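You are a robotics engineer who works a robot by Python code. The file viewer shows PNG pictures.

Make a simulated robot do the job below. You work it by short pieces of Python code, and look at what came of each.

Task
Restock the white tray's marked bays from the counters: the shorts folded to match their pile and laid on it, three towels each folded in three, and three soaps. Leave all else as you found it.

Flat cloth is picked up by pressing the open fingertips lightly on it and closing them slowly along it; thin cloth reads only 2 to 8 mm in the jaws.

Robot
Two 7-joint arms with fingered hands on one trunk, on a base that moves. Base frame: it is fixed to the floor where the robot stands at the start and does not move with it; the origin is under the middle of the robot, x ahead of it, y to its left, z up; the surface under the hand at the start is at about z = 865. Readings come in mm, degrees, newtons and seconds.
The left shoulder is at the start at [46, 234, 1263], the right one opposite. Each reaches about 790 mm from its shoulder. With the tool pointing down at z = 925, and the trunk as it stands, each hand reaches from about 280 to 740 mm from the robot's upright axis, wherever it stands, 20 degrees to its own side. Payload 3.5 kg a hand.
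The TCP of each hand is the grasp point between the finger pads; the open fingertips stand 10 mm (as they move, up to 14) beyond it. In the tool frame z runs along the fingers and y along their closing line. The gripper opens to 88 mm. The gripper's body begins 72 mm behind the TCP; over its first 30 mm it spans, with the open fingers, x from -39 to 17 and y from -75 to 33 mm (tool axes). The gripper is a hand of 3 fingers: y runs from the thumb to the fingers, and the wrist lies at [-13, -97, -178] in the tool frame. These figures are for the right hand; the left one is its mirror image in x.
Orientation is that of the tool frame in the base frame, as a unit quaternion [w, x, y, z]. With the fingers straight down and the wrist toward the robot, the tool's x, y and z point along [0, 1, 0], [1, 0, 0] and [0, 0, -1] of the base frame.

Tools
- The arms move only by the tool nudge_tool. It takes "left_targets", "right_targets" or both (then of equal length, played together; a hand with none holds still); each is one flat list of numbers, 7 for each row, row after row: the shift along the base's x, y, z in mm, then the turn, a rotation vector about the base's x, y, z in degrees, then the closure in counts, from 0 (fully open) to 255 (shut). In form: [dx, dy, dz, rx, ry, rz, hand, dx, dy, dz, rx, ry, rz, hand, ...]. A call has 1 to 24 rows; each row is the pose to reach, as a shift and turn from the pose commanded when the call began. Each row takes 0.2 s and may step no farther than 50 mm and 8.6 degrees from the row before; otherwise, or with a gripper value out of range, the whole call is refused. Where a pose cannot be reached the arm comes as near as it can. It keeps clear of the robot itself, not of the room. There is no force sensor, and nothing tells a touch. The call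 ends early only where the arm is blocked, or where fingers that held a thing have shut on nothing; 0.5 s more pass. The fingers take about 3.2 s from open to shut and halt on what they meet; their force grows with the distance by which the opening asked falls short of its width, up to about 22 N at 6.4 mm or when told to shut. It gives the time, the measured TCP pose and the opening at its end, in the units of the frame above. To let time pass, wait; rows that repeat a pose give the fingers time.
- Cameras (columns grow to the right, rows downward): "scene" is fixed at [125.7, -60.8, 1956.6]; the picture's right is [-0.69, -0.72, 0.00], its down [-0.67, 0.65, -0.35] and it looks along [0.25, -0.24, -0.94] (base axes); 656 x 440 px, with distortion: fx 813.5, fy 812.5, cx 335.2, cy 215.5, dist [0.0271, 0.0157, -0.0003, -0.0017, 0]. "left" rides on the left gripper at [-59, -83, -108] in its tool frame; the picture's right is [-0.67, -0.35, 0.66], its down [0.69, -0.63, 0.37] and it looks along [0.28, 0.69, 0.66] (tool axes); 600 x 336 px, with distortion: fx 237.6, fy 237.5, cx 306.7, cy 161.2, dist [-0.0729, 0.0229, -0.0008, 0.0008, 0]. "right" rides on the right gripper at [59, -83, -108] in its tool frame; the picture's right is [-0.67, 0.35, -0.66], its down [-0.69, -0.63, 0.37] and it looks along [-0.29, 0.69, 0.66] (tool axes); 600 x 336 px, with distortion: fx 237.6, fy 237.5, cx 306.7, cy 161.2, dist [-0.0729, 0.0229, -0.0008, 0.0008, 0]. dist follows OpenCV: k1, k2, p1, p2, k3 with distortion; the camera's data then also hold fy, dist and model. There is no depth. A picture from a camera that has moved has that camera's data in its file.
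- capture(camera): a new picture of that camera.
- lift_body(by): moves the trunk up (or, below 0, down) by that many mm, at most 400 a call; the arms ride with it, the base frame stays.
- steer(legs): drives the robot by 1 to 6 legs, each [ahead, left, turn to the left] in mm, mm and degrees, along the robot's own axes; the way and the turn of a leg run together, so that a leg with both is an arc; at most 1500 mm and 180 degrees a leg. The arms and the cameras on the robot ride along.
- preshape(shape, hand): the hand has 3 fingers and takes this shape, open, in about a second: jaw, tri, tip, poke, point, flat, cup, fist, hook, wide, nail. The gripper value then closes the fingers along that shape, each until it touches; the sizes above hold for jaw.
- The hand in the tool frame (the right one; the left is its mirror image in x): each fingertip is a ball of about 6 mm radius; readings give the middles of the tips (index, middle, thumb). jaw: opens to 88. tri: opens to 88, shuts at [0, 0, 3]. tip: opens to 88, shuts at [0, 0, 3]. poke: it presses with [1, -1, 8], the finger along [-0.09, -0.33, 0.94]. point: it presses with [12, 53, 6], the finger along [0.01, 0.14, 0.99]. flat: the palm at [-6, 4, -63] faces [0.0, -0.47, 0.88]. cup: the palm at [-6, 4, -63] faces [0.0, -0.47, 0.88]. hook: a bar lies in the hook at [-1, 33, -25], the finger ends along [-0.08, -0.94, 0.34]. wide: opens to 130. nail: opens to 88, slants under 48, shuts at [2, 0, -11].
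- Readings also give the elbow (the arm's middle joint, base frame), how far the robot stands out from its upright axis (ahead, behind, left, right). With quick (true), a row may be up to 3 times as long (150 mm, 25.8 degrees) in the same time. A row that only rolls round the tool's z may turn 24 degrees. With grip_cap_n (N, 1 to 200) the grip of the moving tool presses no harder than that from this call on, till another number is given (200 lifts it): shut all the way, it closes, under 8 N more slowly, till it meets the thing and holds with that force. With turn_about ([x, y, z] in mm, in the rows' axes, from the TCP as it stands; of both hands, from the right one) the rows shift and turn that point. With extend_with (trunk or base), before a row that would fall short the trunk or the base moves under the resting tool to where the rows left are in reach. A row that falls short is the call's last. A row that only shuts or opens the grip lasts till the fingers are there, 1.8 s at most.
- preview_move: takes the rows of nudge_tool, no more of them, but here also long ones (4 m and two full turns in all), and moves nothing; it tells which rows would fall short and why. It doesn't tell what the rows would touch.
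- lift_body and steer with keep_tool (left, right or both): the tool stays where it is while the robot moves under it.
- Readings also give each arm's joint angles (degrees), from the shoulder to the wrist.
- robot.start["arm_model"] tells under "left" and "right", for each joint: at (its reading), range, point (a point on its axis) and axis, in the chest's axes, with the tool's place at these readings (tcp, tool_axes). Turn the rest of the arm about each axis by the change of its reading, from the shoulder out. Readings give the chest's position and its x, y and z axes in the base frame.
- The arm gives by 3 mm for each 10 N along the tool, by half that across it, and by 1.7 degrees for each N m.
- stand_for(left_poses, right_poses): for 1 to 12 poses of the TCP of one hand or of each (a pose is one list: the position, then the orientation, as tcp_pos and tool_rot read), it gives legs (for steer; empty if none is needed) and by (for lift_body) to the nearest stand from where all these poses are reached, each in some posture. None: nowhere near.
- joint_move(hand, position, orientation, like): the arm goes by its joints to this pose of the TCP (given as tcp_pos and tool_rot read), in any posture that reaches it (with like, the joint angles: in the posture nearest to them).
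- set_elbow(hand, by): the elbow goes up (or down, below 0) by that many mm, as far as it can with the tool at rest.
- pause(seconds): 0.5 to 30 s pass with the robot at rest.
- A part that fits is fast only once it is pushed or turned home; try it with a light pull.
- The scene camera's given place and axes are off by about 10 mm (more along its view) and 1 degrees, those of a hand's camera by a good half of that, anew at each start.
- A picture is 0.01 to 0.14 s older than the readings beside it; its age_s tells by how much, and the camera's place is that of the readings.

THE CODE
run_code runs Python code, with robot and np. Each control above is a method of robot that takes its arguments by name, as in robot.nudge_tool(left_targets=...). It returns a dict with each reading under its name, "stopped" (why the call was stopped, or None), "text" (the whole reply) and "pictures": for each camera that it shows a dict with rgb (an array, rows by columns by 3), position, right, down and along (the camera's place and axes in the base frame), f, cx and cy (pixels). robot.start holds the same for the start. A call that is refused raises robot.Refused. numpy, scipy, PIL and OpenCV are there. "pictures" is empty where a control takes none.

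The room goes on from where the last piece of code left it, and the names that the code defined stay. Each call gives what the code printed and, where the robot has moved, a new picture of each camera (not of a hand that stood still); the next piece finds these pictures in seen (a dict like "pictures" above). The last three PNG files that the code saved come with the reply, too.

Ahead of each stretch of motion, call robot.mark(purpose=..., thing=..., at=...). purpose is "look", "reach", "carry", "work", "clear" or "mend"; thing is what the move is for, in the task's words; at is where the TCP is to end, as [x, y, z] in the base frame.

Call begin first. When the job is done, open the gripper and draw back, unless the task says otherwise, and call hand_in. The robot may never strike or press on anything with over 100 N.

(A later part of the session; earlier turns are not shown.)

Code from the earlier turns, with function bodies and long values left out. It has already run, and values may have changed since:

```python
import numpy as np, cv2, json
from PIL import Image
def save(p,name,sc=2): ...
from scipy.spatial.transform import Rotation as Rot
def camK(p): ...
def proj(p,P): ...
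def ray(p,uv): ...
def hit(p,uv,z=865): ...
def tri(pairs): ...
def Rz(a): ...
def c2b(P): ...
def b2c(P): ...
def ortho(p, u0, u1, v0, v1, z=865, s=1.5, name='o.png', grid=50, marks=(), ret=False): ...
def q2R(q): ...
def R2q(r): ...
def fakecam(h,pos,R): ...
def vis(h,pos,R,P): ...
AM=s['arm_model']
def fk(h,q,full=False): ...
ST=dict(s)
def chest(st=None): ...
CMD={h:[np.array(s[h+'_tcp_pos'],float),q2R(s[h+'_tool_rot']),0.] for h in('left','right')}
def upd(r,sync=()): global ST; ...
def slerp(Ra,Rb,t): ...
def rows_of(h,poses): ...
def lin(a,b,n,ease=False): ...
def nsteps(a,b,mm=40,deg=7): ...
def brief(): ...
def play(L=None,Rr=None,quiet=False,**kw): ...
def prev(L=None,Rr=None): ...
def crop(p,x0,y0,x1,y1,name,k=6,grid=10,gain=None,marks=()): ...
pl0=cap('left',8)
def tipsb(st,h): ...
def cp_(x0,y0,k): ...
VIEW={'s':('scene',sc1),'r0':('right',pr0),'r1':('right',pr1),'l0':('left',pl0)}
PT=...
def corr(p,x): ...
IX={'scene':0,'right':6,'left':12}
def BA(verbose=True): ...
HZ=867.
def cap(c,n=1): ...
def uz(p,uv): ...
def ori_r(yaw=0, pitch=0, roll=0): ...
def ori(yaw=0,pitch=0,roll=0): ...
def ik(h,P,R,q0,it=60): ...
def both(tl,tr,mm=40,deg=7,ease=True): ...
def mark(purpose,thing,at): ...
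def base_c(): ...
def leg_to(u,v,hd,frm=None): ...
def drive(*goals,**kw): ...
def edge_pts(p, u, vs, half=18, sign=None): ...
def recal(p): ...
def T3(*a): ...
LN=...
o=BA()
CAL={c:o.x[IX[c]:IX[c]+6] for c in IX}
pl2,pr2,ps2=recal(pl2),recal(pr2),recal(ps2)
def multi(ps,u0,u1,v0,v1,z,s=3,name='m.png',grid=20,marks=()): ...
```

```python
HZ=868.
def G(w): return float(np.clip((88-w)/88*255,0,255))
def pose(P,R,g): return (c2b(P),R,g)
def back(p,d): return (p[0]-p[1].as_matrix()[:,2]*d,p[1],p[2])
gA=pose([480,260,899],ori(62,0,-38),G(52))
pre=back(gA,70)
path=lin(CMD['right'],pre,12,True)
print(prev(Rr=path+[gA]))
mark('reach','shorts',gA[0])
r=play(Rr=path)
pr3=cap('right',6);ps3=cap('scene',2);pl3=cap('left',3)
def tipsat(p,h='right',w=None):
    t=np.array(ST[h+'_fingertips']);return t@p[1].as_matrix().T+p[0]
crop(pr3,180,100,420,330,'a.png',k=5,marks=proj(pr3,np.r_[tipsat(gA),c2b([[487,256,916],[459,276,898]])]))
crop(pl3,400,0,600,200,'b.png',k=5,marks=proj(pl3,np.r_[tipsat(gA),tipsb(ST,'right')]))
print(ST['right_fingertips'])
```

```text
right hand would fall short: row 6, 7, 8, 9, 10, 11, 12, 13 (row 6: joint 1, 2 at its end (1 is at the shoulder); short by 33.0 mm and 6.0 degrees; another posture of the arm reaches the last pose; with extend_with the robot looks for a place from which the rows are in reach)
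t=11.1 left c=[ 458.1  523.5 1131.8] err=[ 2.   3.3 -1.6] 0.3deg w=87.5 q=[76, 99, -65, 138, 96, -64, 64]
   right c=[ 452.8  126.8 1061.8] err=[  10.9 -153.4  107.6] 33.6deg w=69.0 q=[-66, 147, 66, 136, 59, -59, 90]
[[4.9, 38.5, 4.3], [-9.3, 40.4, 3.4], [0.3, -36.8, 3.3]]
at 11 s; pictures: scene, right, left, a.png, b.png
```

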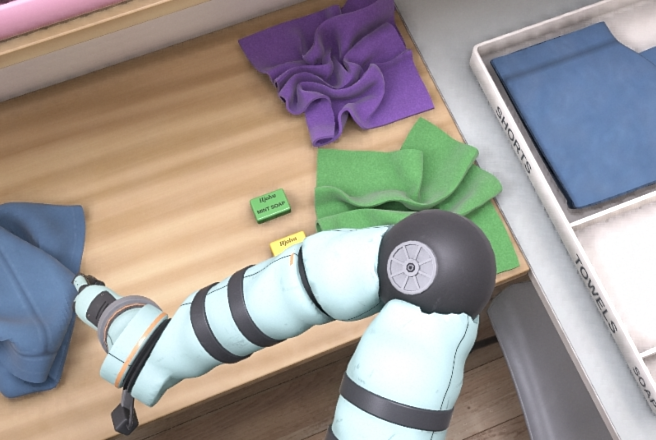

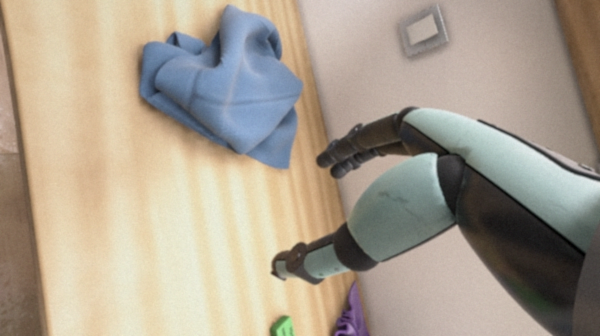

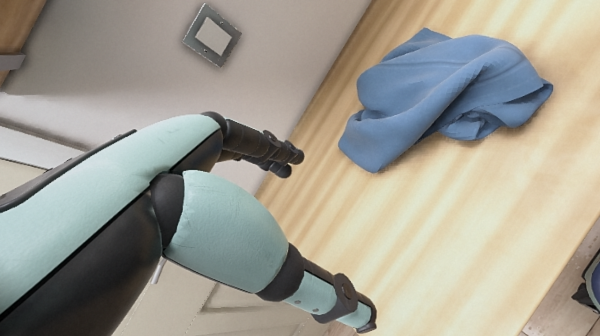

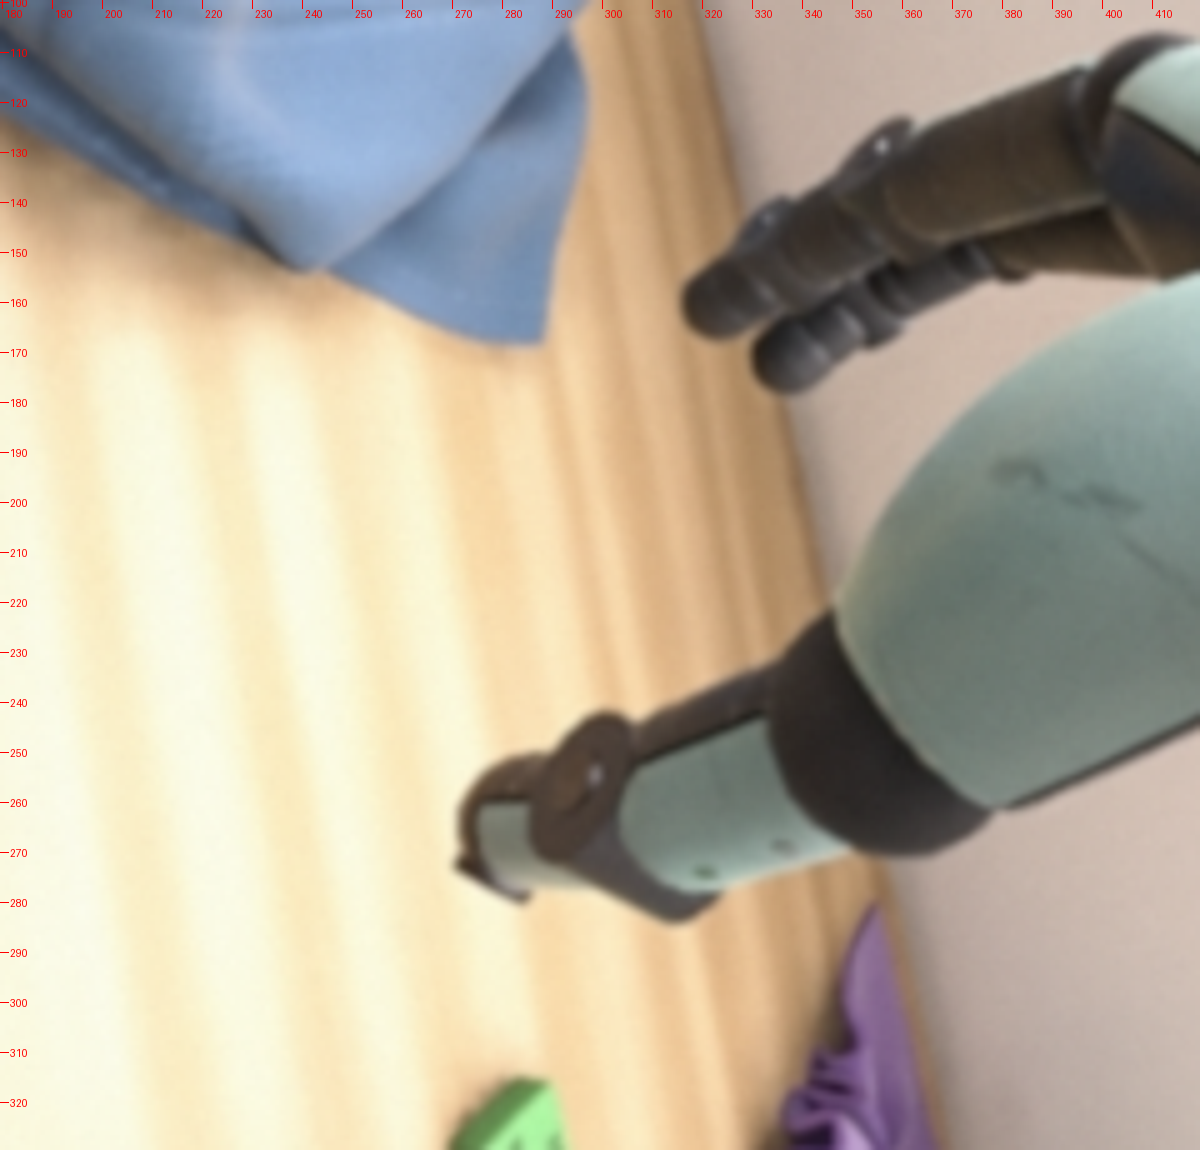

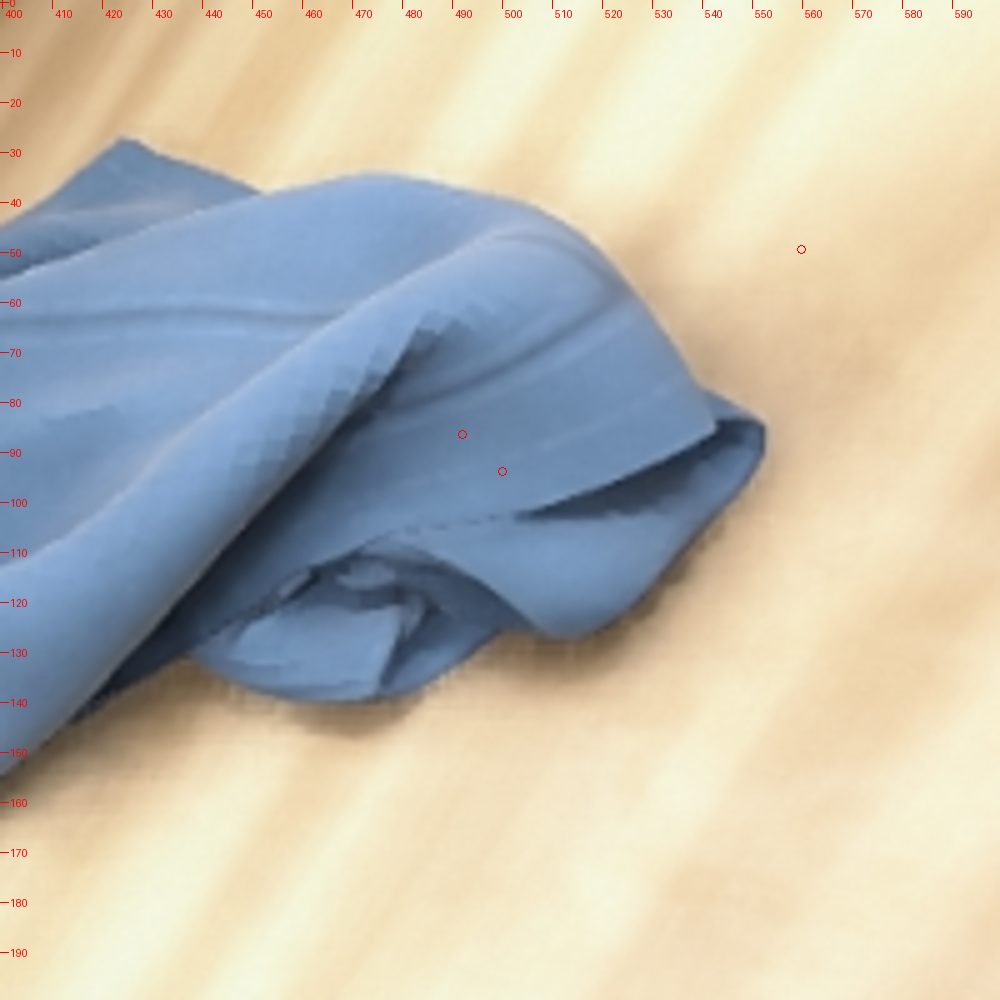

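```python
def sync(*hs):
    for h in hs or('left','right'):
        CMD[h][0]=np.array(ST[h+'_tcp_pos'],float);CMD[h][1]=q2R(ST[h+'_tool_rot'])
print(r['text'])
sync('right','left');CMD['right'][2]=G(69)
_play=play
def play(L=None,Rr=None,force=False,quiet=False,**kw):
    if not force:
        t=prev(L,Rr)
        if not t.startswith('every row'): raise RuntimeError('NOT MOVED: '+t)
    n=len(L or Rr);i=0;r=None
    while i<n:
        a={}
        if L: a['left_targets']=rows_of('left',L[i:i+24])
        if Rr: a['right_targets']=rows_of('right',Rr[i:i+24])
        r=robot.nudge_tool(**a,**kw);upd(r);bad=False
        for h,Pt in(('left',L),('right',Rr)):
            if Pt:
                CMD[h]=list(Pt[i:i+24][-1])
                if np.linalg.norm(CMD[h][0]-ST[h+'_tcp_pos'])>15: bad=True
        if r['stopped'] or bad:
            print('STOPPED:',r['stopped']);print(r['text']);print(brief());raise RuntimeError('ended short')
        i+=24
    if not quiet: print(brief())
    return r
def sols(h,p,n=60,st=None,seed=0):
    cp,cR=chest(st);rng=np.random.default_rng(seed);lo,hi=np.array(AM[h]['range']).T;out=[]
    for i in range(n):
        q,e=ik(h,cR.T@(p[0]-cp),cR.T@p[1].as_matrix(),rng.uniform(lo*.9,hi*.9),it=80)
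        if e<1:
            el=b2c(cR@fk(h,q,True)[2][3]+cp);out.append((q,min((q-lo).min(),(hi-q).min()),el))
    return out
for q,m,el in sorted(sols('right',pre,80),key=lambda t:t[2][2]): print(q.round(),round(m),el.round())
```

```text
clock: 11.1
left_tcp_pos: [623.6, 308.3, 1131.8]
left_tool_rot: [0.003, 0.914, 0.406, -0.002]
left_grip_width: 87.5
left_shape: jaw
left_fingertips: [[-4.9, 49.3, 1.6], [9.0, 50.0, 3.1], [0.3, -50.2, 0.5]]
left_joint angles: [76.4, 99.1, -64.6, 137.5, 96.3, -64.4, 63.8]
left_elbow: [476.0, 658.0, 1336.0]
right_tcp_pos: [466.9, -56.1, 1061.8]
right_tool_rot: [0.124, 0.612, 0.779, -0.056]
right_grip_width: 69.0
right_shape: jaw
right_fingertips: [[4.9, 38.5, 4.3], [-9.3, 40.4, 3.4], [0.3, -36.8, 3.3]]
right_joint angles: [-66.1, 146.6, 65.8, 136.4, 58.7, -58.6, 89.5]
right_elbow: [206.0, -246.0, 1380.0]
right hand out of reach, approached as far as the arm can: row 6 (row 6: joint 1, 2 at its end (1 is at the shoulder); short by 33.0 mm and 6.0 degrees)
right joints allow a turn about the tool's z of: [0.0, -20.0]
trunk travel left (down, up): [-319.0, 136.0]
robot x, y, heading: [171.0, 223.7, -22.4]
stands out: [450.0, 230.0, 590.0, 500.0]
chest position: [157.0, 228.7, 1243.2]
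chest axes: [[0.9236, -0.3797, -0.052], [0.3802, 0.9249, 0.0], [0.0481, -0.0198, 0.9986]]
[ 10.  -1. -44. 124.  14. -98.  -1.] 20 [152.  58. 946.]
[ 10.   0. -44. 124. 134.  98. 120.] 20 [155.  55. 946.]
[ 11.   1. -45. 124.  15. -99.   1.] 20 [158.  53. 947.]
[  14.    3.  -46.  124.   17. -100.    5.] 20 [172.  40. 949.]
[  15.    5.  -47.  124.   18. -101.    8.] 20 [181.  33. 952.]
[  15.    5.  -47.  124.   18. -101.    8.] 20 [181.  32. 952.]
[ -3. -15. -38. 123.   5. -90. -23.] 8 [ 91. 126. 955.]
[  21.   10.  -51.  124.   22. -103.   17.] 20 [209.  11. 961.]
[ 21.  11. -51. 124. 138. 103. 133.] 20 [214.   8. 964.]
[ -8. -21. -36. 123. 132.  86.  98.] 2 [ 71. 154. 967.]
[ -8. -21. -36. 123. 132.  86.  97.] 2 [ 70. 155. 967.]
[  23.   12.  -53.  124.   23. -104.   21.] 20 [223.   2. 968.]
[  24.   12.  -53.  125.   24. -104.   21.] 19 [226.   1. 969.]
[ -9. -22. -36. 123.   2. -85. -34.] 1 [ 66. 161. 970.]
[ -9. -22. -36. 123.   2. -85. -34.] 1 [ 66. 161. 970.]
[ -9. -22. -36. 123. 132.  85.  96.] 1 [ 66. 161. 970.]
[ -9. -22. -36. 123.   2. -85. -34.] 1 [ 66. 161. 970.]
[ 28.  16. -56. 125. 140. 105. 142.] 19 [247. -12. 982.]
[ 35.  20. -62. 125. 143. 106. 150.] 19 [ 281.  -28. 1006.]
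[  69.   30.  -89.  126.  158.  103. -170.] 2 [ 389.  -31. 1147.]
[  96.   24. -112.  125.   46.  -93.   99.] 19 [ 419.   36. 1270.]
[ 101.   22. -116.  125.   46.  -90.  104.] 19 [ 417.   54. 1291.]
[ 103.   21. -118.  125.   46.  -89.  106.] 19 [ 415.   63. 1301.]
[ 103.   21. -118.  125.   46.  -89.  106.] 19 [ 415.   64. 1301.]
[ 109.   17. -122.  125.   46.  -86.  112.] 19 [ 409.   89. 1324.]
[ 134.   -5. -138.  124.   40.  -69.  143.] 9 [ 327.  222. 1388.]
at 11 s; pictures: none, as the robot has not moved
```

```python
def jmove(h,p,like=None):
    a=dict(hand=h,position=[float(x) for x in p[0]],orientation=R2q(p[1]))
    if like is not None: a['like']=[float(x) for x in like]
    r=robot.joint_move(**a);upd(r);CMD[h]=[np.array(p[0]),p[1],CMD[h][2]];print(r['stopped'],brief());return r
pre=back(gA,120)
cp,cR=chest()
q,e=ik('right',cR.T@(pre[0]-cp),cR.T@pre[1].as_matrix(),[45,25,-70,125,32,-105,47]);print(q,e,b2c(cR@fk('right',q,True)[2][3]+cp),b2c(pre[0]))
mark('reach','shorts',gA[0])
r=jmove('right',pre,q)
print(r['text'])
```

```text
[  42.3   17.4  -64.7  130.2   41.8 -122.7   51.3] 0.11941176948903831 [ 310.1   -5.  1024.4] [414.8 294.7 993.6]
Traceback (most recent call last):
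  File "code22", line 10, in <module>
    r=jmove('right',pre,q)
  File "code22", line 5, in jmove
    r=robot.joint_move(**a);upd(r);CMD[h]=[np.array(p[0]),p[1],CMD[h][2]];print(r['stopped'],brief());return r
Refused: it found no way there; nothing moved
at 11 s; pictures: scene
```

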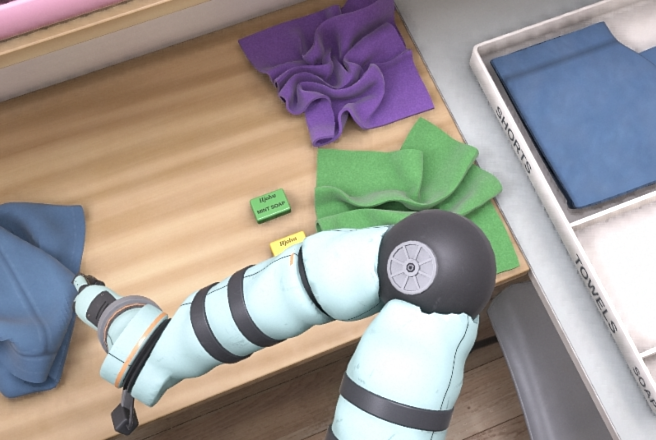

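```python
def jdev(h,qa,qb):
    cp,cR=chest();Ps=np.array([b2c(cR@fk(h,np.array(qa)+(np.array(qb)-qa)*t)[0]+cp) for t in np.linspace(0,1,21)])
    a,b=Ps[0],Ps[-1];t=np.clip((Ps-a)@(b-a)/max(1,(b-a)@(b-a)),0,1);d=np.linalg.norm(Ps-a-np.outer(t,b-a),axis=1)
    return d.max().round(),Ps[:,2].min().round(),Ps[10].round()
qa=np.array(ST['right_joint angles'])
for P,R in[([415,295,994],ori(62,0,-38)),([415,250,1030],ori(55,0,-30)),([430,180,1050],ori(45,0,-20)),([450,100,1060],ori(35,0,-15)),([450,20,1080],ori(25,0,-10)),([450,-60,1080],ori(25,0,-10))]:
    p=pose(P,R,0);print(P)
    for q0 in([20,10,-50,125,25,-100,20],[45,25,-70,125,32,-105,47],[90,30,-110,125,46,-90,100],[20,70,-30,130,70,-70,50]):
        q,e=ik('right',cR.T@(p[0]-cp),cR.T@p[1].as_matrix(),q0);print('  ',q.round(),round(e),b2c(cR@fk('right',q,True)[2][3]+cp).round(),jdev('right',qa,q))
```

```text
[415, 295, 994]
   [  21.    3.  -52.  129.   25. -117.   20.] 0 [207.  47. 960.] (np.float64(373.0), np.float64(887.0), array([ 402., -231.,  996.]))
   [  42.   17.  -65.  130.   42. -123.   51.] 0 [ 310.   -5. 1024.] (np.float64(339.0), np.float64(929.0), array([ 434., -198., 1019.]))
   [  98.   23. -105.  131.   57. -102.  101.] 0 [ 418.   45. 1282.] (np.float64(277.0), np.float64(994.0), array([ 500.,  -80., 1050.]))
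   [  49.   20.  -69.  130.   46. -123.   59.] 0 [ 335.  -11. 1050.] (np.float64(331.0), np.float64(940.0), array([ 442., -187., 1024.]))
[415, 250, 1030]
   [  18.   -5.  -39.  137.   38. -136.   23.] 0 [191.  82. 958.] (np.float64(373.0), np.float64(915.0), array([ 383., -231., 1014.]))
   [  39.   18.  -51.  138.   61. -138.   60.] 0 [ 301.  -15. 1018.] (np.float64(327.0), np.float64(964.0), array([ 420., -189., 1043.]))
   [ 102.   37. -101.  139.   62.  -95.  102.] 0 [ 408.  -13. 1324.] (np.float64(253.0), np.float64(1030.0), array([ 493.,  -64., 1086.]))
   [  53.   29.  -61.  138.   66. -131.   74.] 0 [ 354.  -47. 1087.] (np.float64(303.0), np.float64(991.0), array([ 441., -161., 1057.]))
[430, 180, 1050]
   [  18.  -14.  -17.  141.   57. -157.   30.] 0 [192. 123. 969.] (np.float64(385.0), np.float64(950.0), array([ 370., -245., 1051.]))
   [  39.   31.  -37.  142.   80. -138.   71.] 0 [ 304.  -80. 1046.] (np.float64(303.0), np.float64(1013.0), array([ 426., -168., 1084.]))
   [ 112.   55. -112.  143.   59.  -73.  100.] 0 [ 363.  -87. 1386.] (np.float64(231.0), np.float64(1050.0), array([ 490.,  -51., 1107.]))
   [  47.   40.  -45.  142.   79. -127.   75.] 0 [ 326. -112. 1095.] (np.float64(284.0), np.float64(1028.0), array([ 441., -149., 1093.]))
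[450, 100, 1060]
   [  26.   17.   -9.  141.   95. -163.   68.] 0 [250. -35. 988.] (np.float64(314.0), np.float64(1020.0), array([ 399., -206., 1107.]))
   [  34.   45.  -23.  142.   86. -128.   68.] 0 [ 272. -152. 1073.] (np.float64(263.0), np.float64(1048.0), array([ 440., -156., 1120.]))
   [ 115.   73. -120.  143.   57.  -60.   91.] 0 [ 301. -161. 1395.] (np.float64(210.0), np.float64(1060.0), array([ 481.,  -78., 1113.]))
   [  47.   63.  -40.  142.   80. -105.   71.] 0 [ 285. -199. 1169.] (np.float64(231.0), np.float64(1059.0), array([ 457., -122., 1124.]))
[450, 20, 1080]
   [  25.   29.    6.  140.  110. -161.   76.] 0 [ 242. -104. 1013.] (np.float64(226.0), np.float64(1064.0), array([ 409., -192., 1148.]))
   [  24.   45.   -0.  140.   98. -135.   67.] 0 [ 230. -167. 1056.] (np.float64(197.0), np.float64(1064.0), array([ 436., -163., 1151.]))
   [ 127.   91. -135.  142.   64.  -50.   76.] 0 [ 215. -214. 1397.] (np.float64(150.0), np.float64(1064.0), array([ 468., -114., 1127.]))
   [ 35.  82. -25. 141.  86. -88.  65.] 0 [ 209. -250. 1223.] (np.float64(132.0), np.float64(1064.0), array([ 463.,  -96., 1139.]))
[450, -60, 1080]
   [  21.   28.   23.  135.  116. -162.   60.] 0 [ 220. -111. 1005.] (np.float64(188.0), np.float64(1064.0), array([ 411., -210., 1185.]))
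   [  11.   58.   12.  134.   97. -112.   45.] 0 [ 163. -223. 1094.] (np.float64(126.0), np.float64(1064.0), array([ 456., -146., 1167.]))
   [ 137.  109. -146.  136.   76.  -47.   45.] 0 [ 138. -248. 1353.] (np.float64(140.0), np.float64(1064.0), array([ 453., -178., 1155.]))
   [  7. 103.  -7. 134.  86. -56.  43.] 0 [ 133. -260. 1311.] (np.float64(40.0), np.float64(1064.0), array([ 469.,  -53., 1114.]))
at 11 s; pictures: none, as the robot has not moved
```

```python
p=pose([450,20,1080],ori(25,0,-10),0)
q,e=ik('right',cR.T@(p[0]-cp),cR.T@p[1].as_matrix(),[30,58,-12,140,92,-115,66]);print(q,jdev('right',qa,q))
mark('mend','shorts',p[0])
r=jmove('right',p,q)
pre=back(gA,70)
path=lin(CMD['right'],pre,11,True)
print(prev(Rr=path+[gA]))
```

```text
[  25.3   60.6   -8.1  140.4   92.4 -114.2   64.8] (np.float64(167.0), np.float64(1064.0), array([ 452., -131., 1148.]))
None t=13.8 left c=[ 458.5  523.5 1131.6] err=[ 0.3  0.  -0.2] 0.0deg w=87.5 q=[76, 99, -65, 137, 96, -64, 64]
   right c=[ 449.3   19.9 1080.3] err=[-0.7 -0.1  0.3] 0.2deg w=70.0 q=[26, 62, -9, 141, 93, -114, 66]
every row is in reach
at 14 s; pictures: scene, right
```

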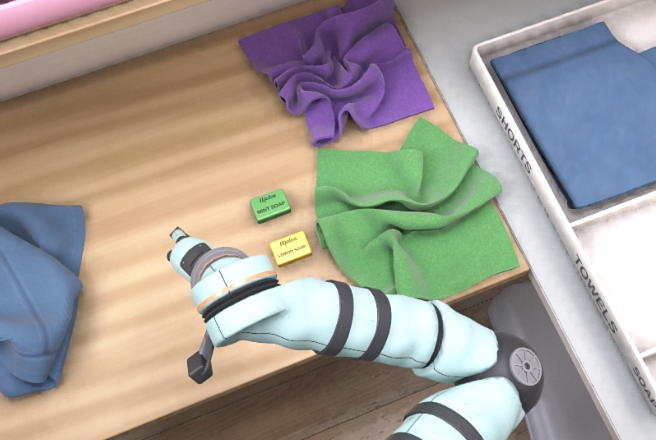

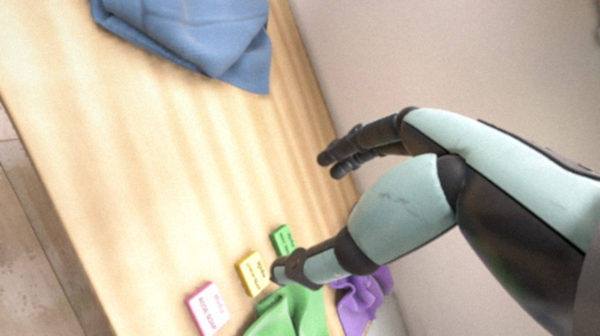

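```python
mark('reach','shorts',gA[0])
r=play(Rr=path)
pr3=cap('right',6);ps3=cap('scene',2);pl3=cap('left',3)
crop(pr3,130,70,400,330,'a.png',k=5,marks=proj(pr3,np.r_[tipsat(gA),c2b([[487,256,916],[459,276,898]])]))
crop(pl3,400,0,600,200,'b.png',k=5,marks=proj(pl3,np.r_[tipsat(gA),tipsb(ST,'right')]))
print(ST['right_fingertips'],b2c(tipsat(gA)))
```

```text
t=17.0 left c=[ 458.7  524.7 1131.2] err=[ 0.6  1.2 -0.6] 0.0deg w=87.5 q=[76, 99, -65, 137, 96, -64, 64]
   right c=[441.5 280.3 954.5] err=[-0.4  0.1  0.3] 0.2deg w=53.0 q=[36, 21, -63, 126, 31, -107, 39]
[[5.1, 31.8, 3.7], [-8.7, 32.1, 2.8], [-0.9, -33.0, 2.7]] [[493.4 288.9 892.9]
 [502.6 284.3 902.1]
 [466.6 229.7 897.4]]
at 17 s; pictures: scene, right, a.png, b.png
```

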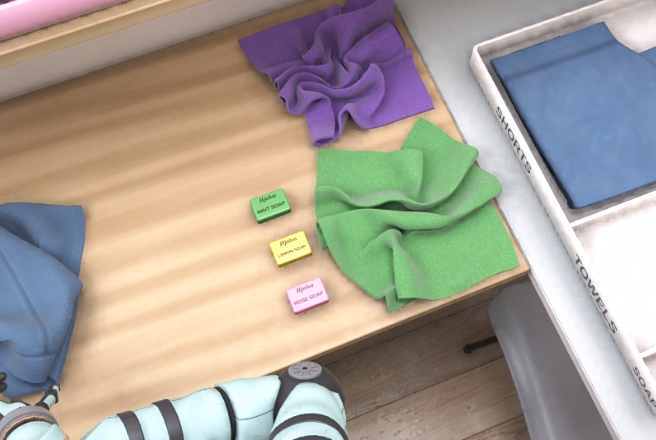

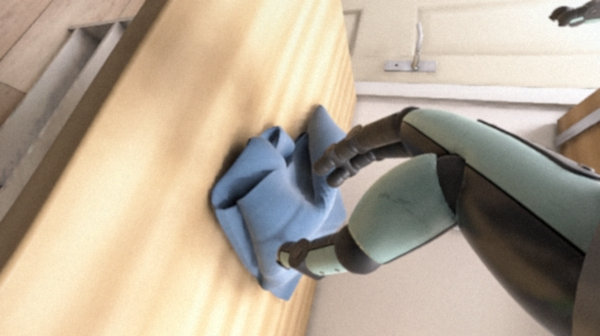

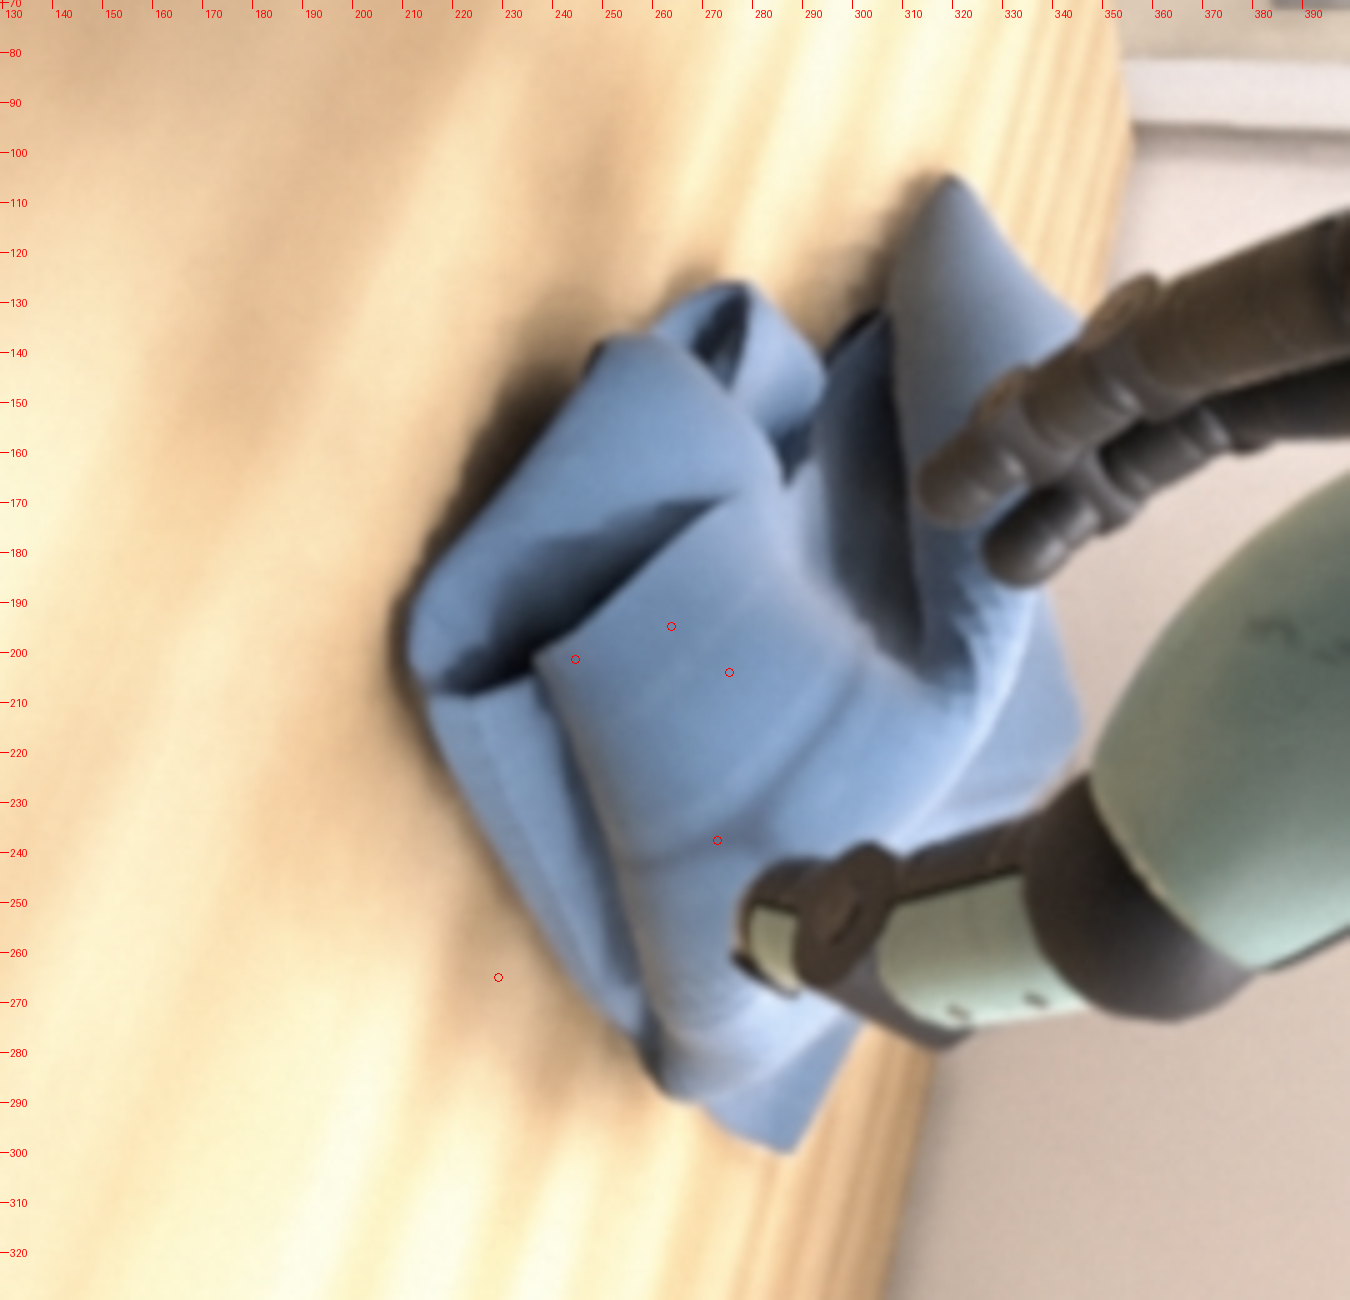

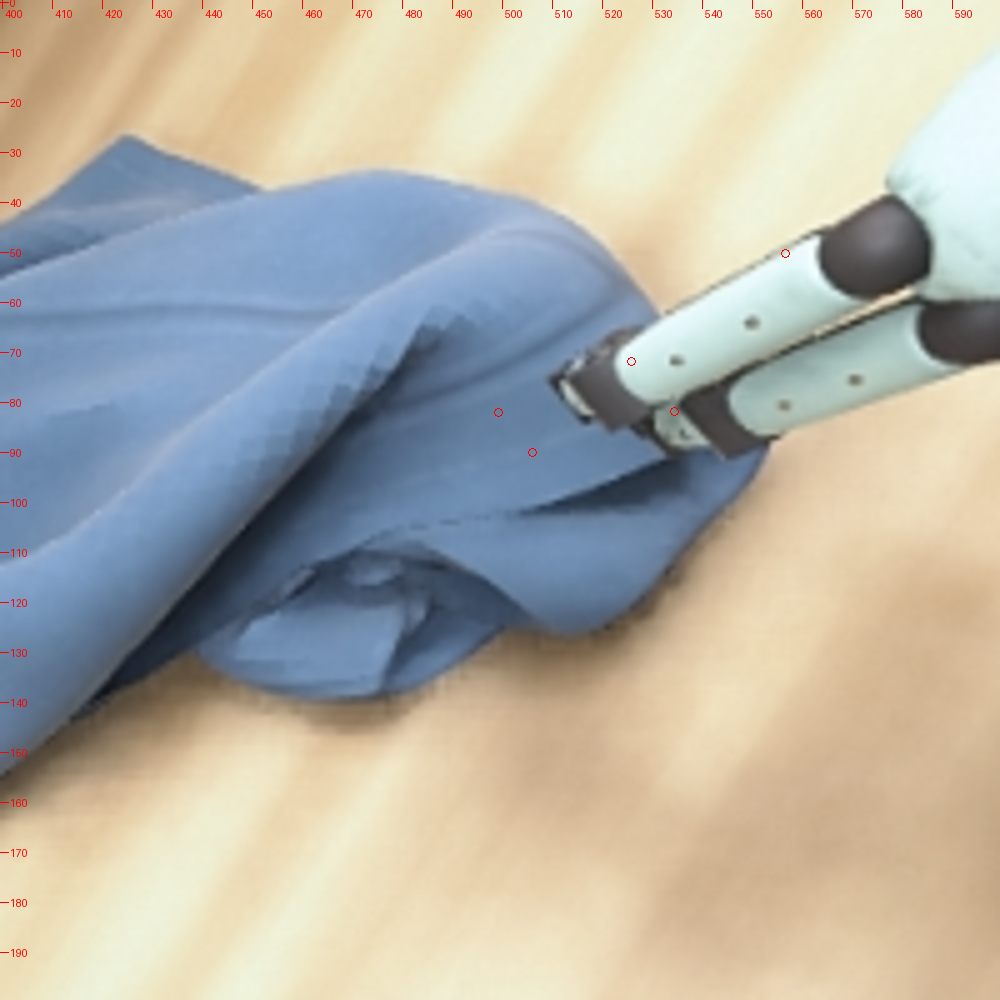

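```python
gA=pose([478,261,898],ori(62,0,-38),G(52))
mark('reach','shorts',gA[0])
path=lin(CMD['right'],gA,4,True)
path+=[(gA[0],gA[1],g) for g in (170,255,255)]
r=play(Rr=path)
print(r['text'])
pr4=cap('right',4);pl4=cap('left',3)
crop(pr4,180,100,420,330,'a.png',k=5)
crop(pl4,400,0,600,200,'b.png',k=5)
```

```text
t=21.6 left c=[ 458.8  524.6 1131.2] err=[ 0.6  1.1 -0.6] 0.0deg w=87.5 q=[76, 99, -65, 138, 96, -64, 64]
   right c=[478.1 261.1 897.9] err=[ 0.1  0.1 -0.1] 0.1deg w=0.0 q=[37, 27, -66, 116, 23, -88, 36]
clock: 21.6
left_tcp_pos: [624.6, 309.1, 1131.2]
left_tool_rot: [0.003, 0.914, 0.406, -0.002]
left_grip_width: 87.5
left_shape: jaw
left_fingertips: [[-4.9, 49.3, 1.6], [9.0, 50.0, 3.1], [0.3, -50.2, 0.5]]
left_joint angles: [76.4, 99.1, -64.7, 137.5, 96.2, -64.4, 63.8]
left_elbow: [476.0, 658.0, 1336.0]
right_tcp_pos: [541.6, 58.3, 897.9]
right_tool_rot: [0.295, 0.403, 0.856, -0.139]
right_grip_width: 0.0
right_shape: jaw
right_fingertips: [[5.3, 2.8, 4.1], [-9.4, 4.6, 5.1], [0.0, -8.1, 3.6]]
right_joint angles: [37.0, 26.9, -65.9, 115.9, 23.1, -87.8, 36.0]
right_elbow: [243.0, -166.0, 1021.0]
right joints allow a turn about the tool's z of: [80.0, -290.0]
trunk travel left (down, up): [-319.0, 136.0]
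robot x, y, heading: [171.0, 223.8, -22.4]
stands out: [450.0, 230.0, 590.0, 390.0]
chest position: [157.9, 229.8, 1243.6]
chest axes: [[0.9236, -0.3797, -0.0521], [0.3802, 0.9249, -0.0011], [0.0486, -0.0188, 0.9986]]
at 22 s; pictures: scene, right, a.png, b.png
```

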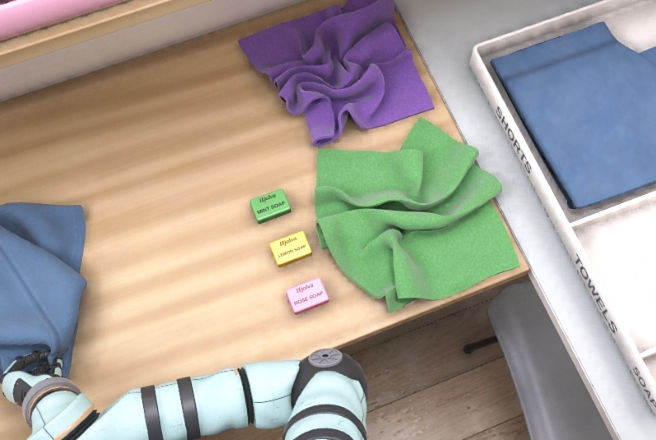

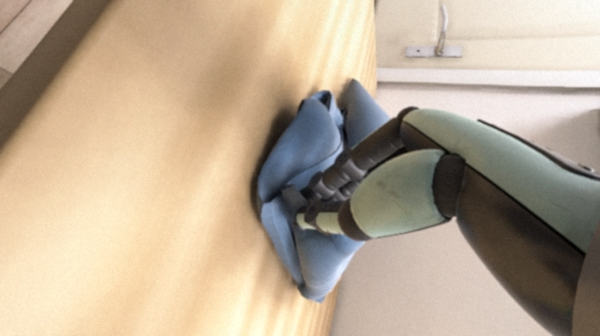

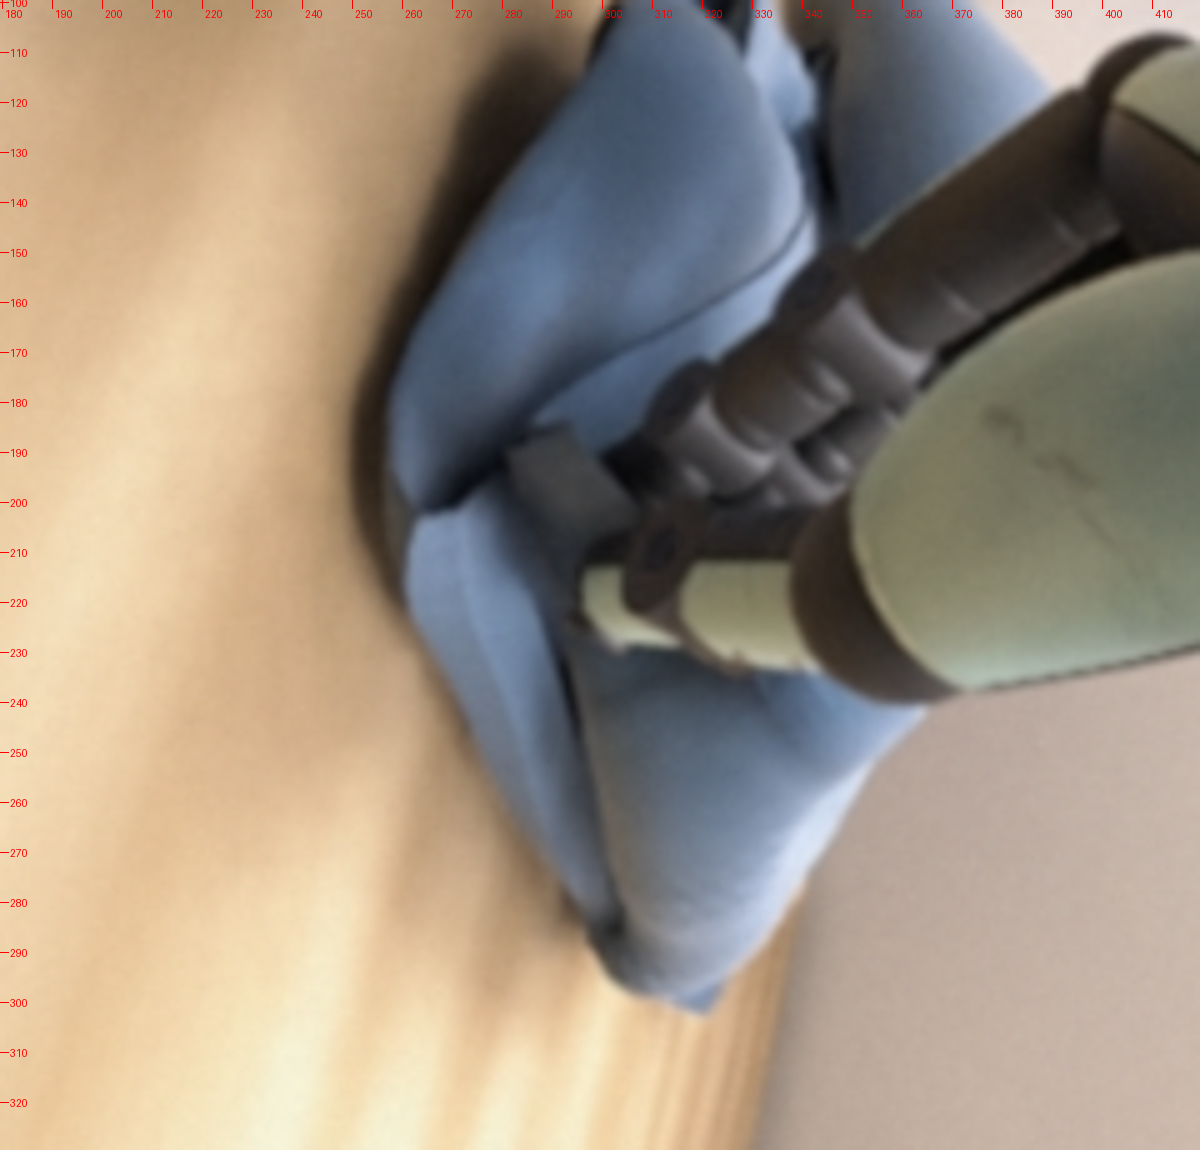

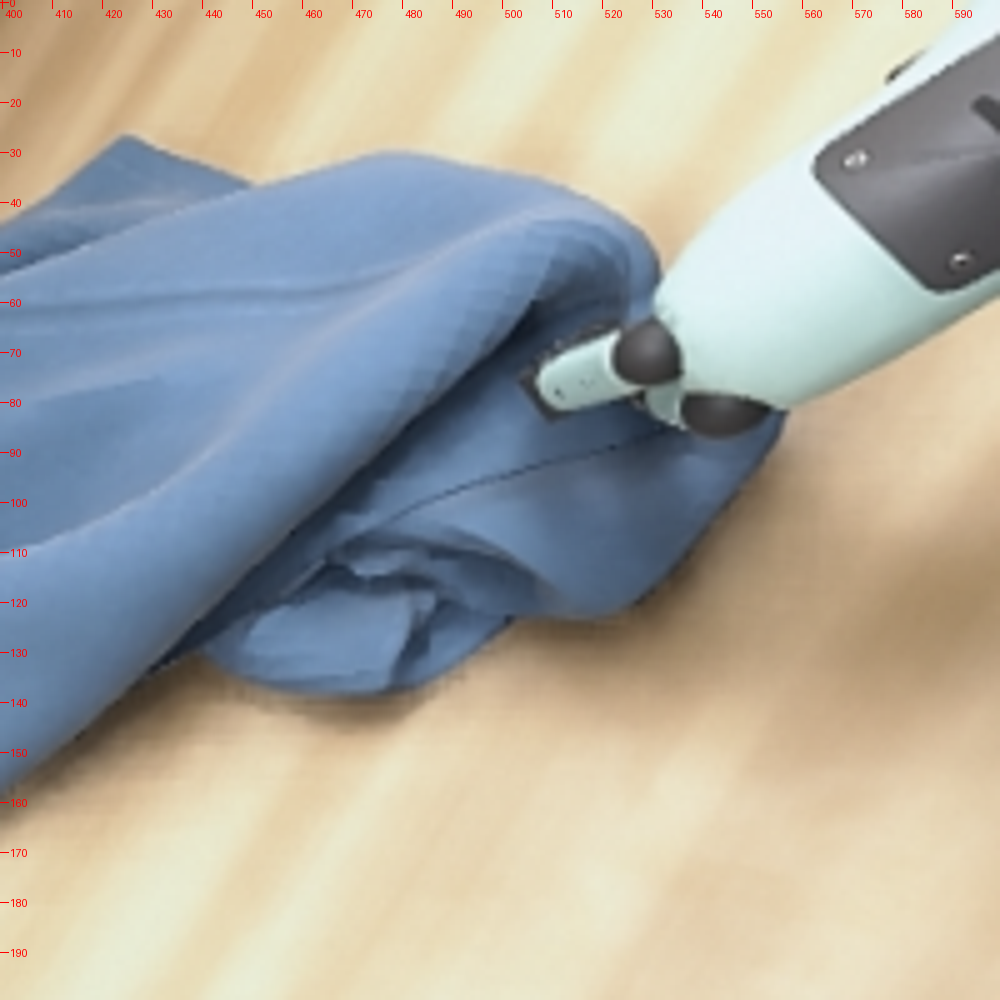

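```python
mark('carry','shorts',c2b([470,262,950]))
path=lin(CMD['right'],pose([470,262,950],gA[1],255),4,True)
r=play(Rr=path)
pr4=cap('right',4);pl4=cap('left',3)
crop(pr4,180,100,420,330,'a.png',k=5)
crop(pl4,400,0,600,200,'b.png',k=5)
print(ST['right_fingertips'])
```

```text
t=23.0 left c=[ 458.8  524.7 1131.2] err=[ 0.7  1.3 -0.6] 0.0deg w=87.5 q=[76, 99, -65, 138, 96, -64, 64]
   right c=[470.  262.4 950.2] err=[-0.   0.4  0.2] 0.2deg w=0.0 q=[38, 26, -61, 124, 32, -100, 37]
[[5.3, 2.8, 4.1], [-9.4, 4.6, 5.1], [0.0, -8.1, 3.6]]
at 23 s; pictures: scene, right, a.png, b.png
```

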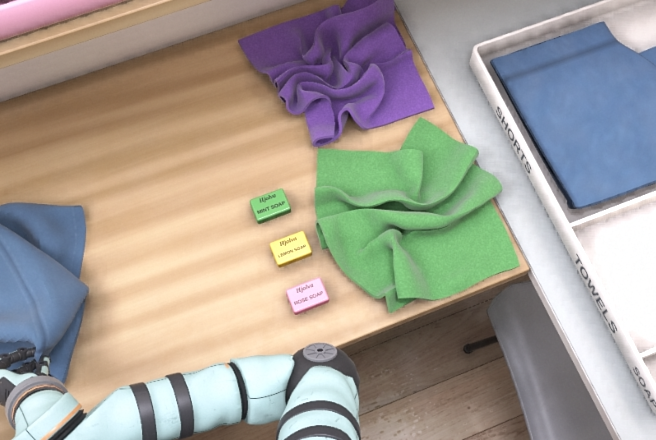

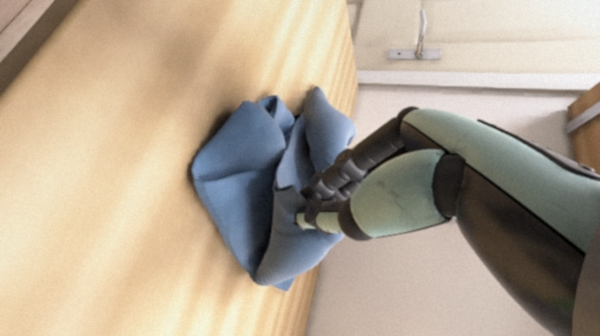

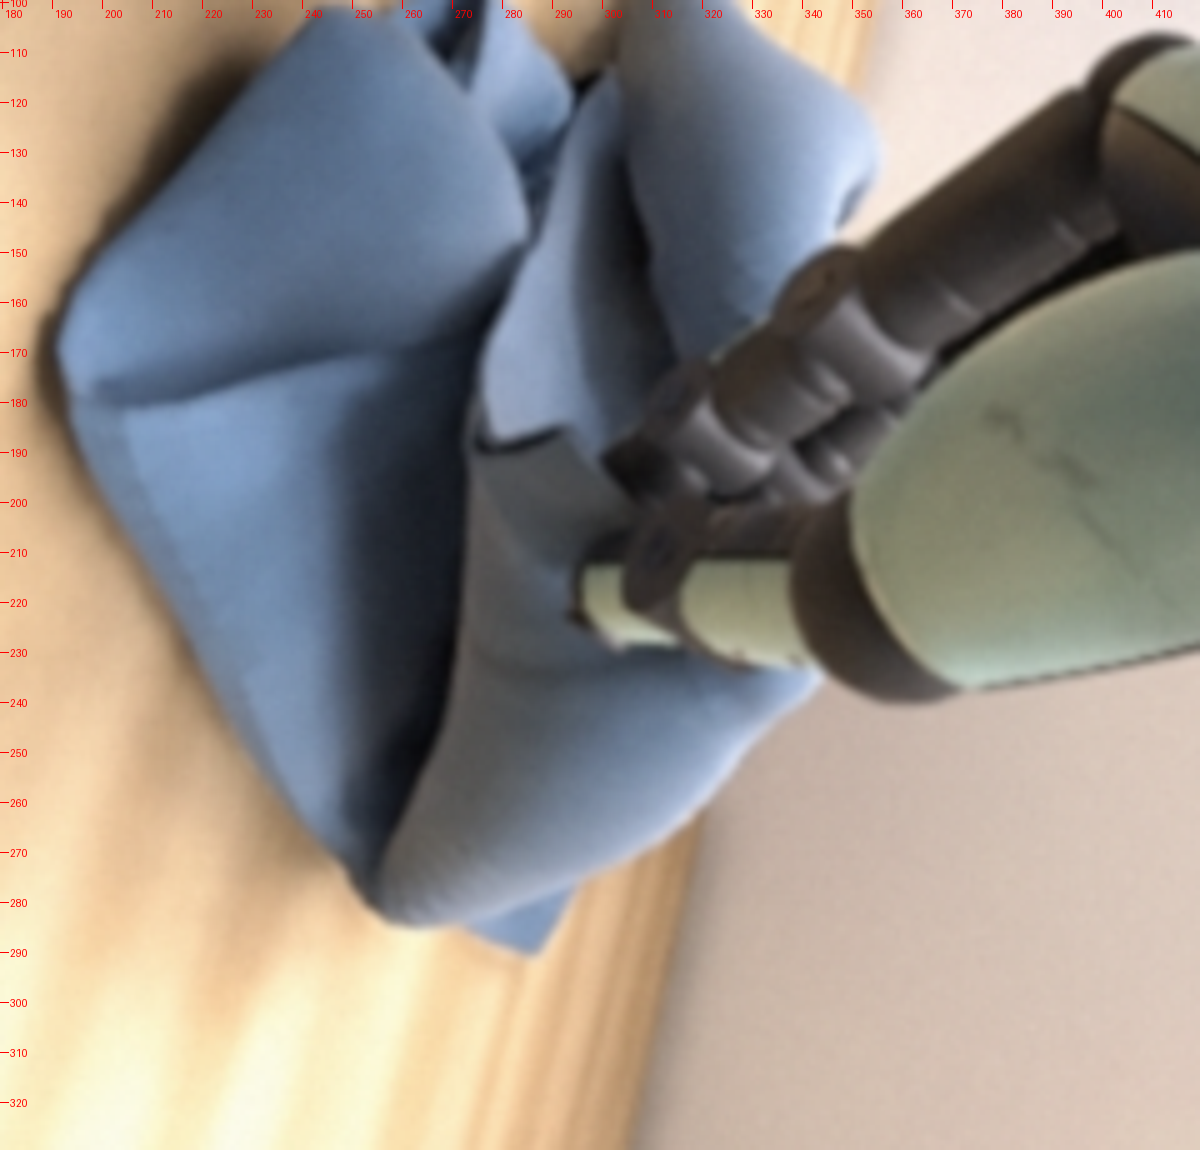

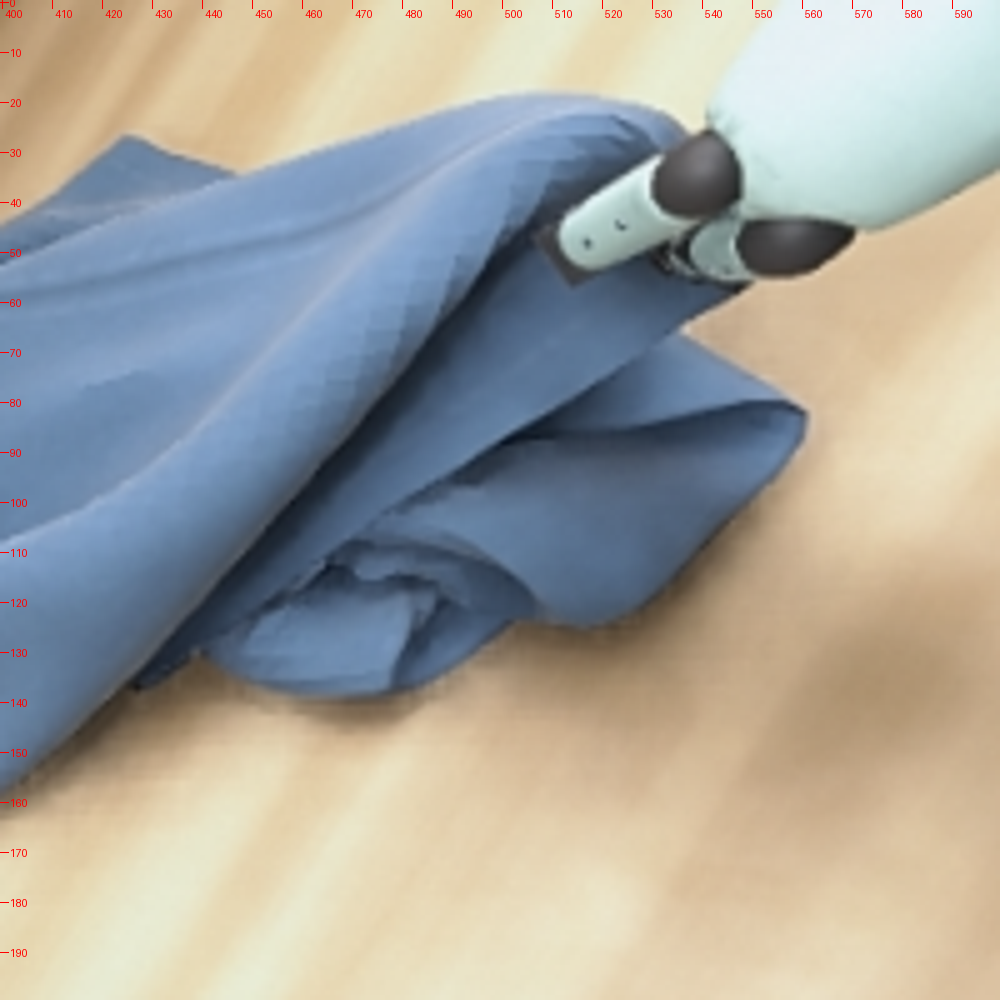

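```python
from scipy.interpolate import PchipInterpolator
from scipy.spatial.transform import Slerp
def curve(start,wps,n=None,mm=35,deg=6.5,ease=.6):
    ps=[start]+list(wps)
    d=[max(np.linalg.norm(np.asarray(b[0])-a[0])/mm,np.degrees((b[1]*a[1].inv()).magnitude())/deg,1e-3) for a,b in zip(ps,ps[1:])]
    T=np.r_[0,np.cumsum(d)]
    if n is None: n=int(np.ceil(T[-1]*1.1))
    f=PchipInterpolator(T,np.array([np.r_[p[0],p[2]] for p in ps]));sl=Slerp(T,Rot.concatenate([p[1] for p in ps]))
    while True:
        t=np.arange(1,n+1)/n;t=np.clip((t*t*(3-2*t)*ease+(1-ease)*t)*T[-1],0,T[-1])
        out=[(f(x)[:3],sl(x),float(f(x)[3])) for x in t]
        al=[start]+out
        if all(np.linalg.norm(b[0]-a[0])<49 and np.degrees((b[1]*a[1].inv()).magnitude())<8.4 for a,b in zip(al,al[1:])): return out
        n+=1
def curve2(wl,wr,n=None,**kw):
    n=n or max(len(curve(CMD['left'],wl,**kw)),len(curve(CMD['right'],wr,**kw)))
    while True:
        L,Rr=curve(CMD['left'],wl,n=n,**kw),curve(CMD['right'],wr,n=n,**kw)
        if len(L)==len(Rr): return L,Rr
        n=max(len(L),len(Rr))
def simq(h,path,q0=None,st=None):
    cp,cR=chest(st);q=np.array(q0 if q0 is not None else (st or ST)[h+'_joint angles']);out=[]
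    for p in path:
        q,e=ik(h,cR.T@(p[0]-cp),cR.T@p[1].as_matrix(),q);out.append((q.round(),round(e),b2c(cR@fk(h,q,True)[2][3]+cp).round()))
    return out
sync('left')
for top in [pose([480,140,1480],ori(10,10,60),255),pose([480,140,1480],ori(20,40,40),255),pose([480,140,1480],ori(0,0,80),255)]:
    Rr=curve(CMD['right'],[pose([485,230,1200],slerp(gA[1],top[1],.5),255),top])
    print(len(Rr),prev(Rr=Rr),simq('right',Rr)[-1])
line=c2b([[480,140,z] for z in range(880,1500,50)])
for P,R in [([450,420,1130],ori(-20,0,-60)),([450,420,1130],ori(-10,20,-80)),([430,430,1150],ori(-30,40,-70)),([430,430,1100],ori(-30,30,-40)),([430,430,1100],ori(-40,40,0))]:
    p=pose(P,R,G(60));L=curve(CMD['left'],[p])
    print(P,vis('left',p[0],p[1],line).astype(int),prev(L=L),simq('left',L)[-1])
```

```text
19 every row is in reach (array([  80.,   50.,    4.,  107.,  122., -115.,  123.]), 0, array([ 371., -122., 1278.]))
18 every row is in reach (array([  81.,   42.,    6.,  121.,  104., -131.,  120.]), 0, array([ 391.,  -87., 1271.]))
22 every row is in reach (array([ 69.,  48.,   9., 114., 113., -97., 128.]), 0, array([ 364., -132., 1228.]))
[450, 420, 1130] [1 1 1 1 1 1 1 1 1 0 0 0 0] every row is in reach (array([ 51.,  89., -56., 126., 148., -25.,  17.]), 0, array([ 211.,  798., 1267.]))
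[450, 420, 1130] [0 1 1 1 1 1 1 1 1 0 0 0 0] every row is in reach (array([  6.,  73., -22., 140.,  11., -17., 144.]), 0, array([ 138.,  798., 1142.]))
[430, 430, 1150] [0 1 1 1 1 1 1 1 1 1 0 0 0] every row is in reach (array([ -4.,  52.,  -0., 143.,  69., -33.,  79.]), 4, array([  96.,  753., 1055.]))
[430, 430, 1100] [1 1 1 1 1 1 1 0 0 0 0 0 0] every row is in reach (array([  9.,  81., -20., 143.,  42., -23.,  87.]), 0, array([ 143.,  810., 1189.]))
[430, 430, 1100] [1 1 1 1 1 1 0 0 0 0 0 0 0] left hand would fall short: row 4, 5, 6, 7, 8 (row 4: joint 4 at its end (1 is at the shoulder); short by 15.0 mm and 6.0 degrees; the last pose is in reach with the trunk moved by 50.0 mm; with extend_with the robot looks for a place from which the rows are in reach) (array([  0.,  42.,  -0., 143.,  73., -55.,  12.]), 21, array([ 115.,  717., 1017.]))
at 23 s; pictures: scene
```

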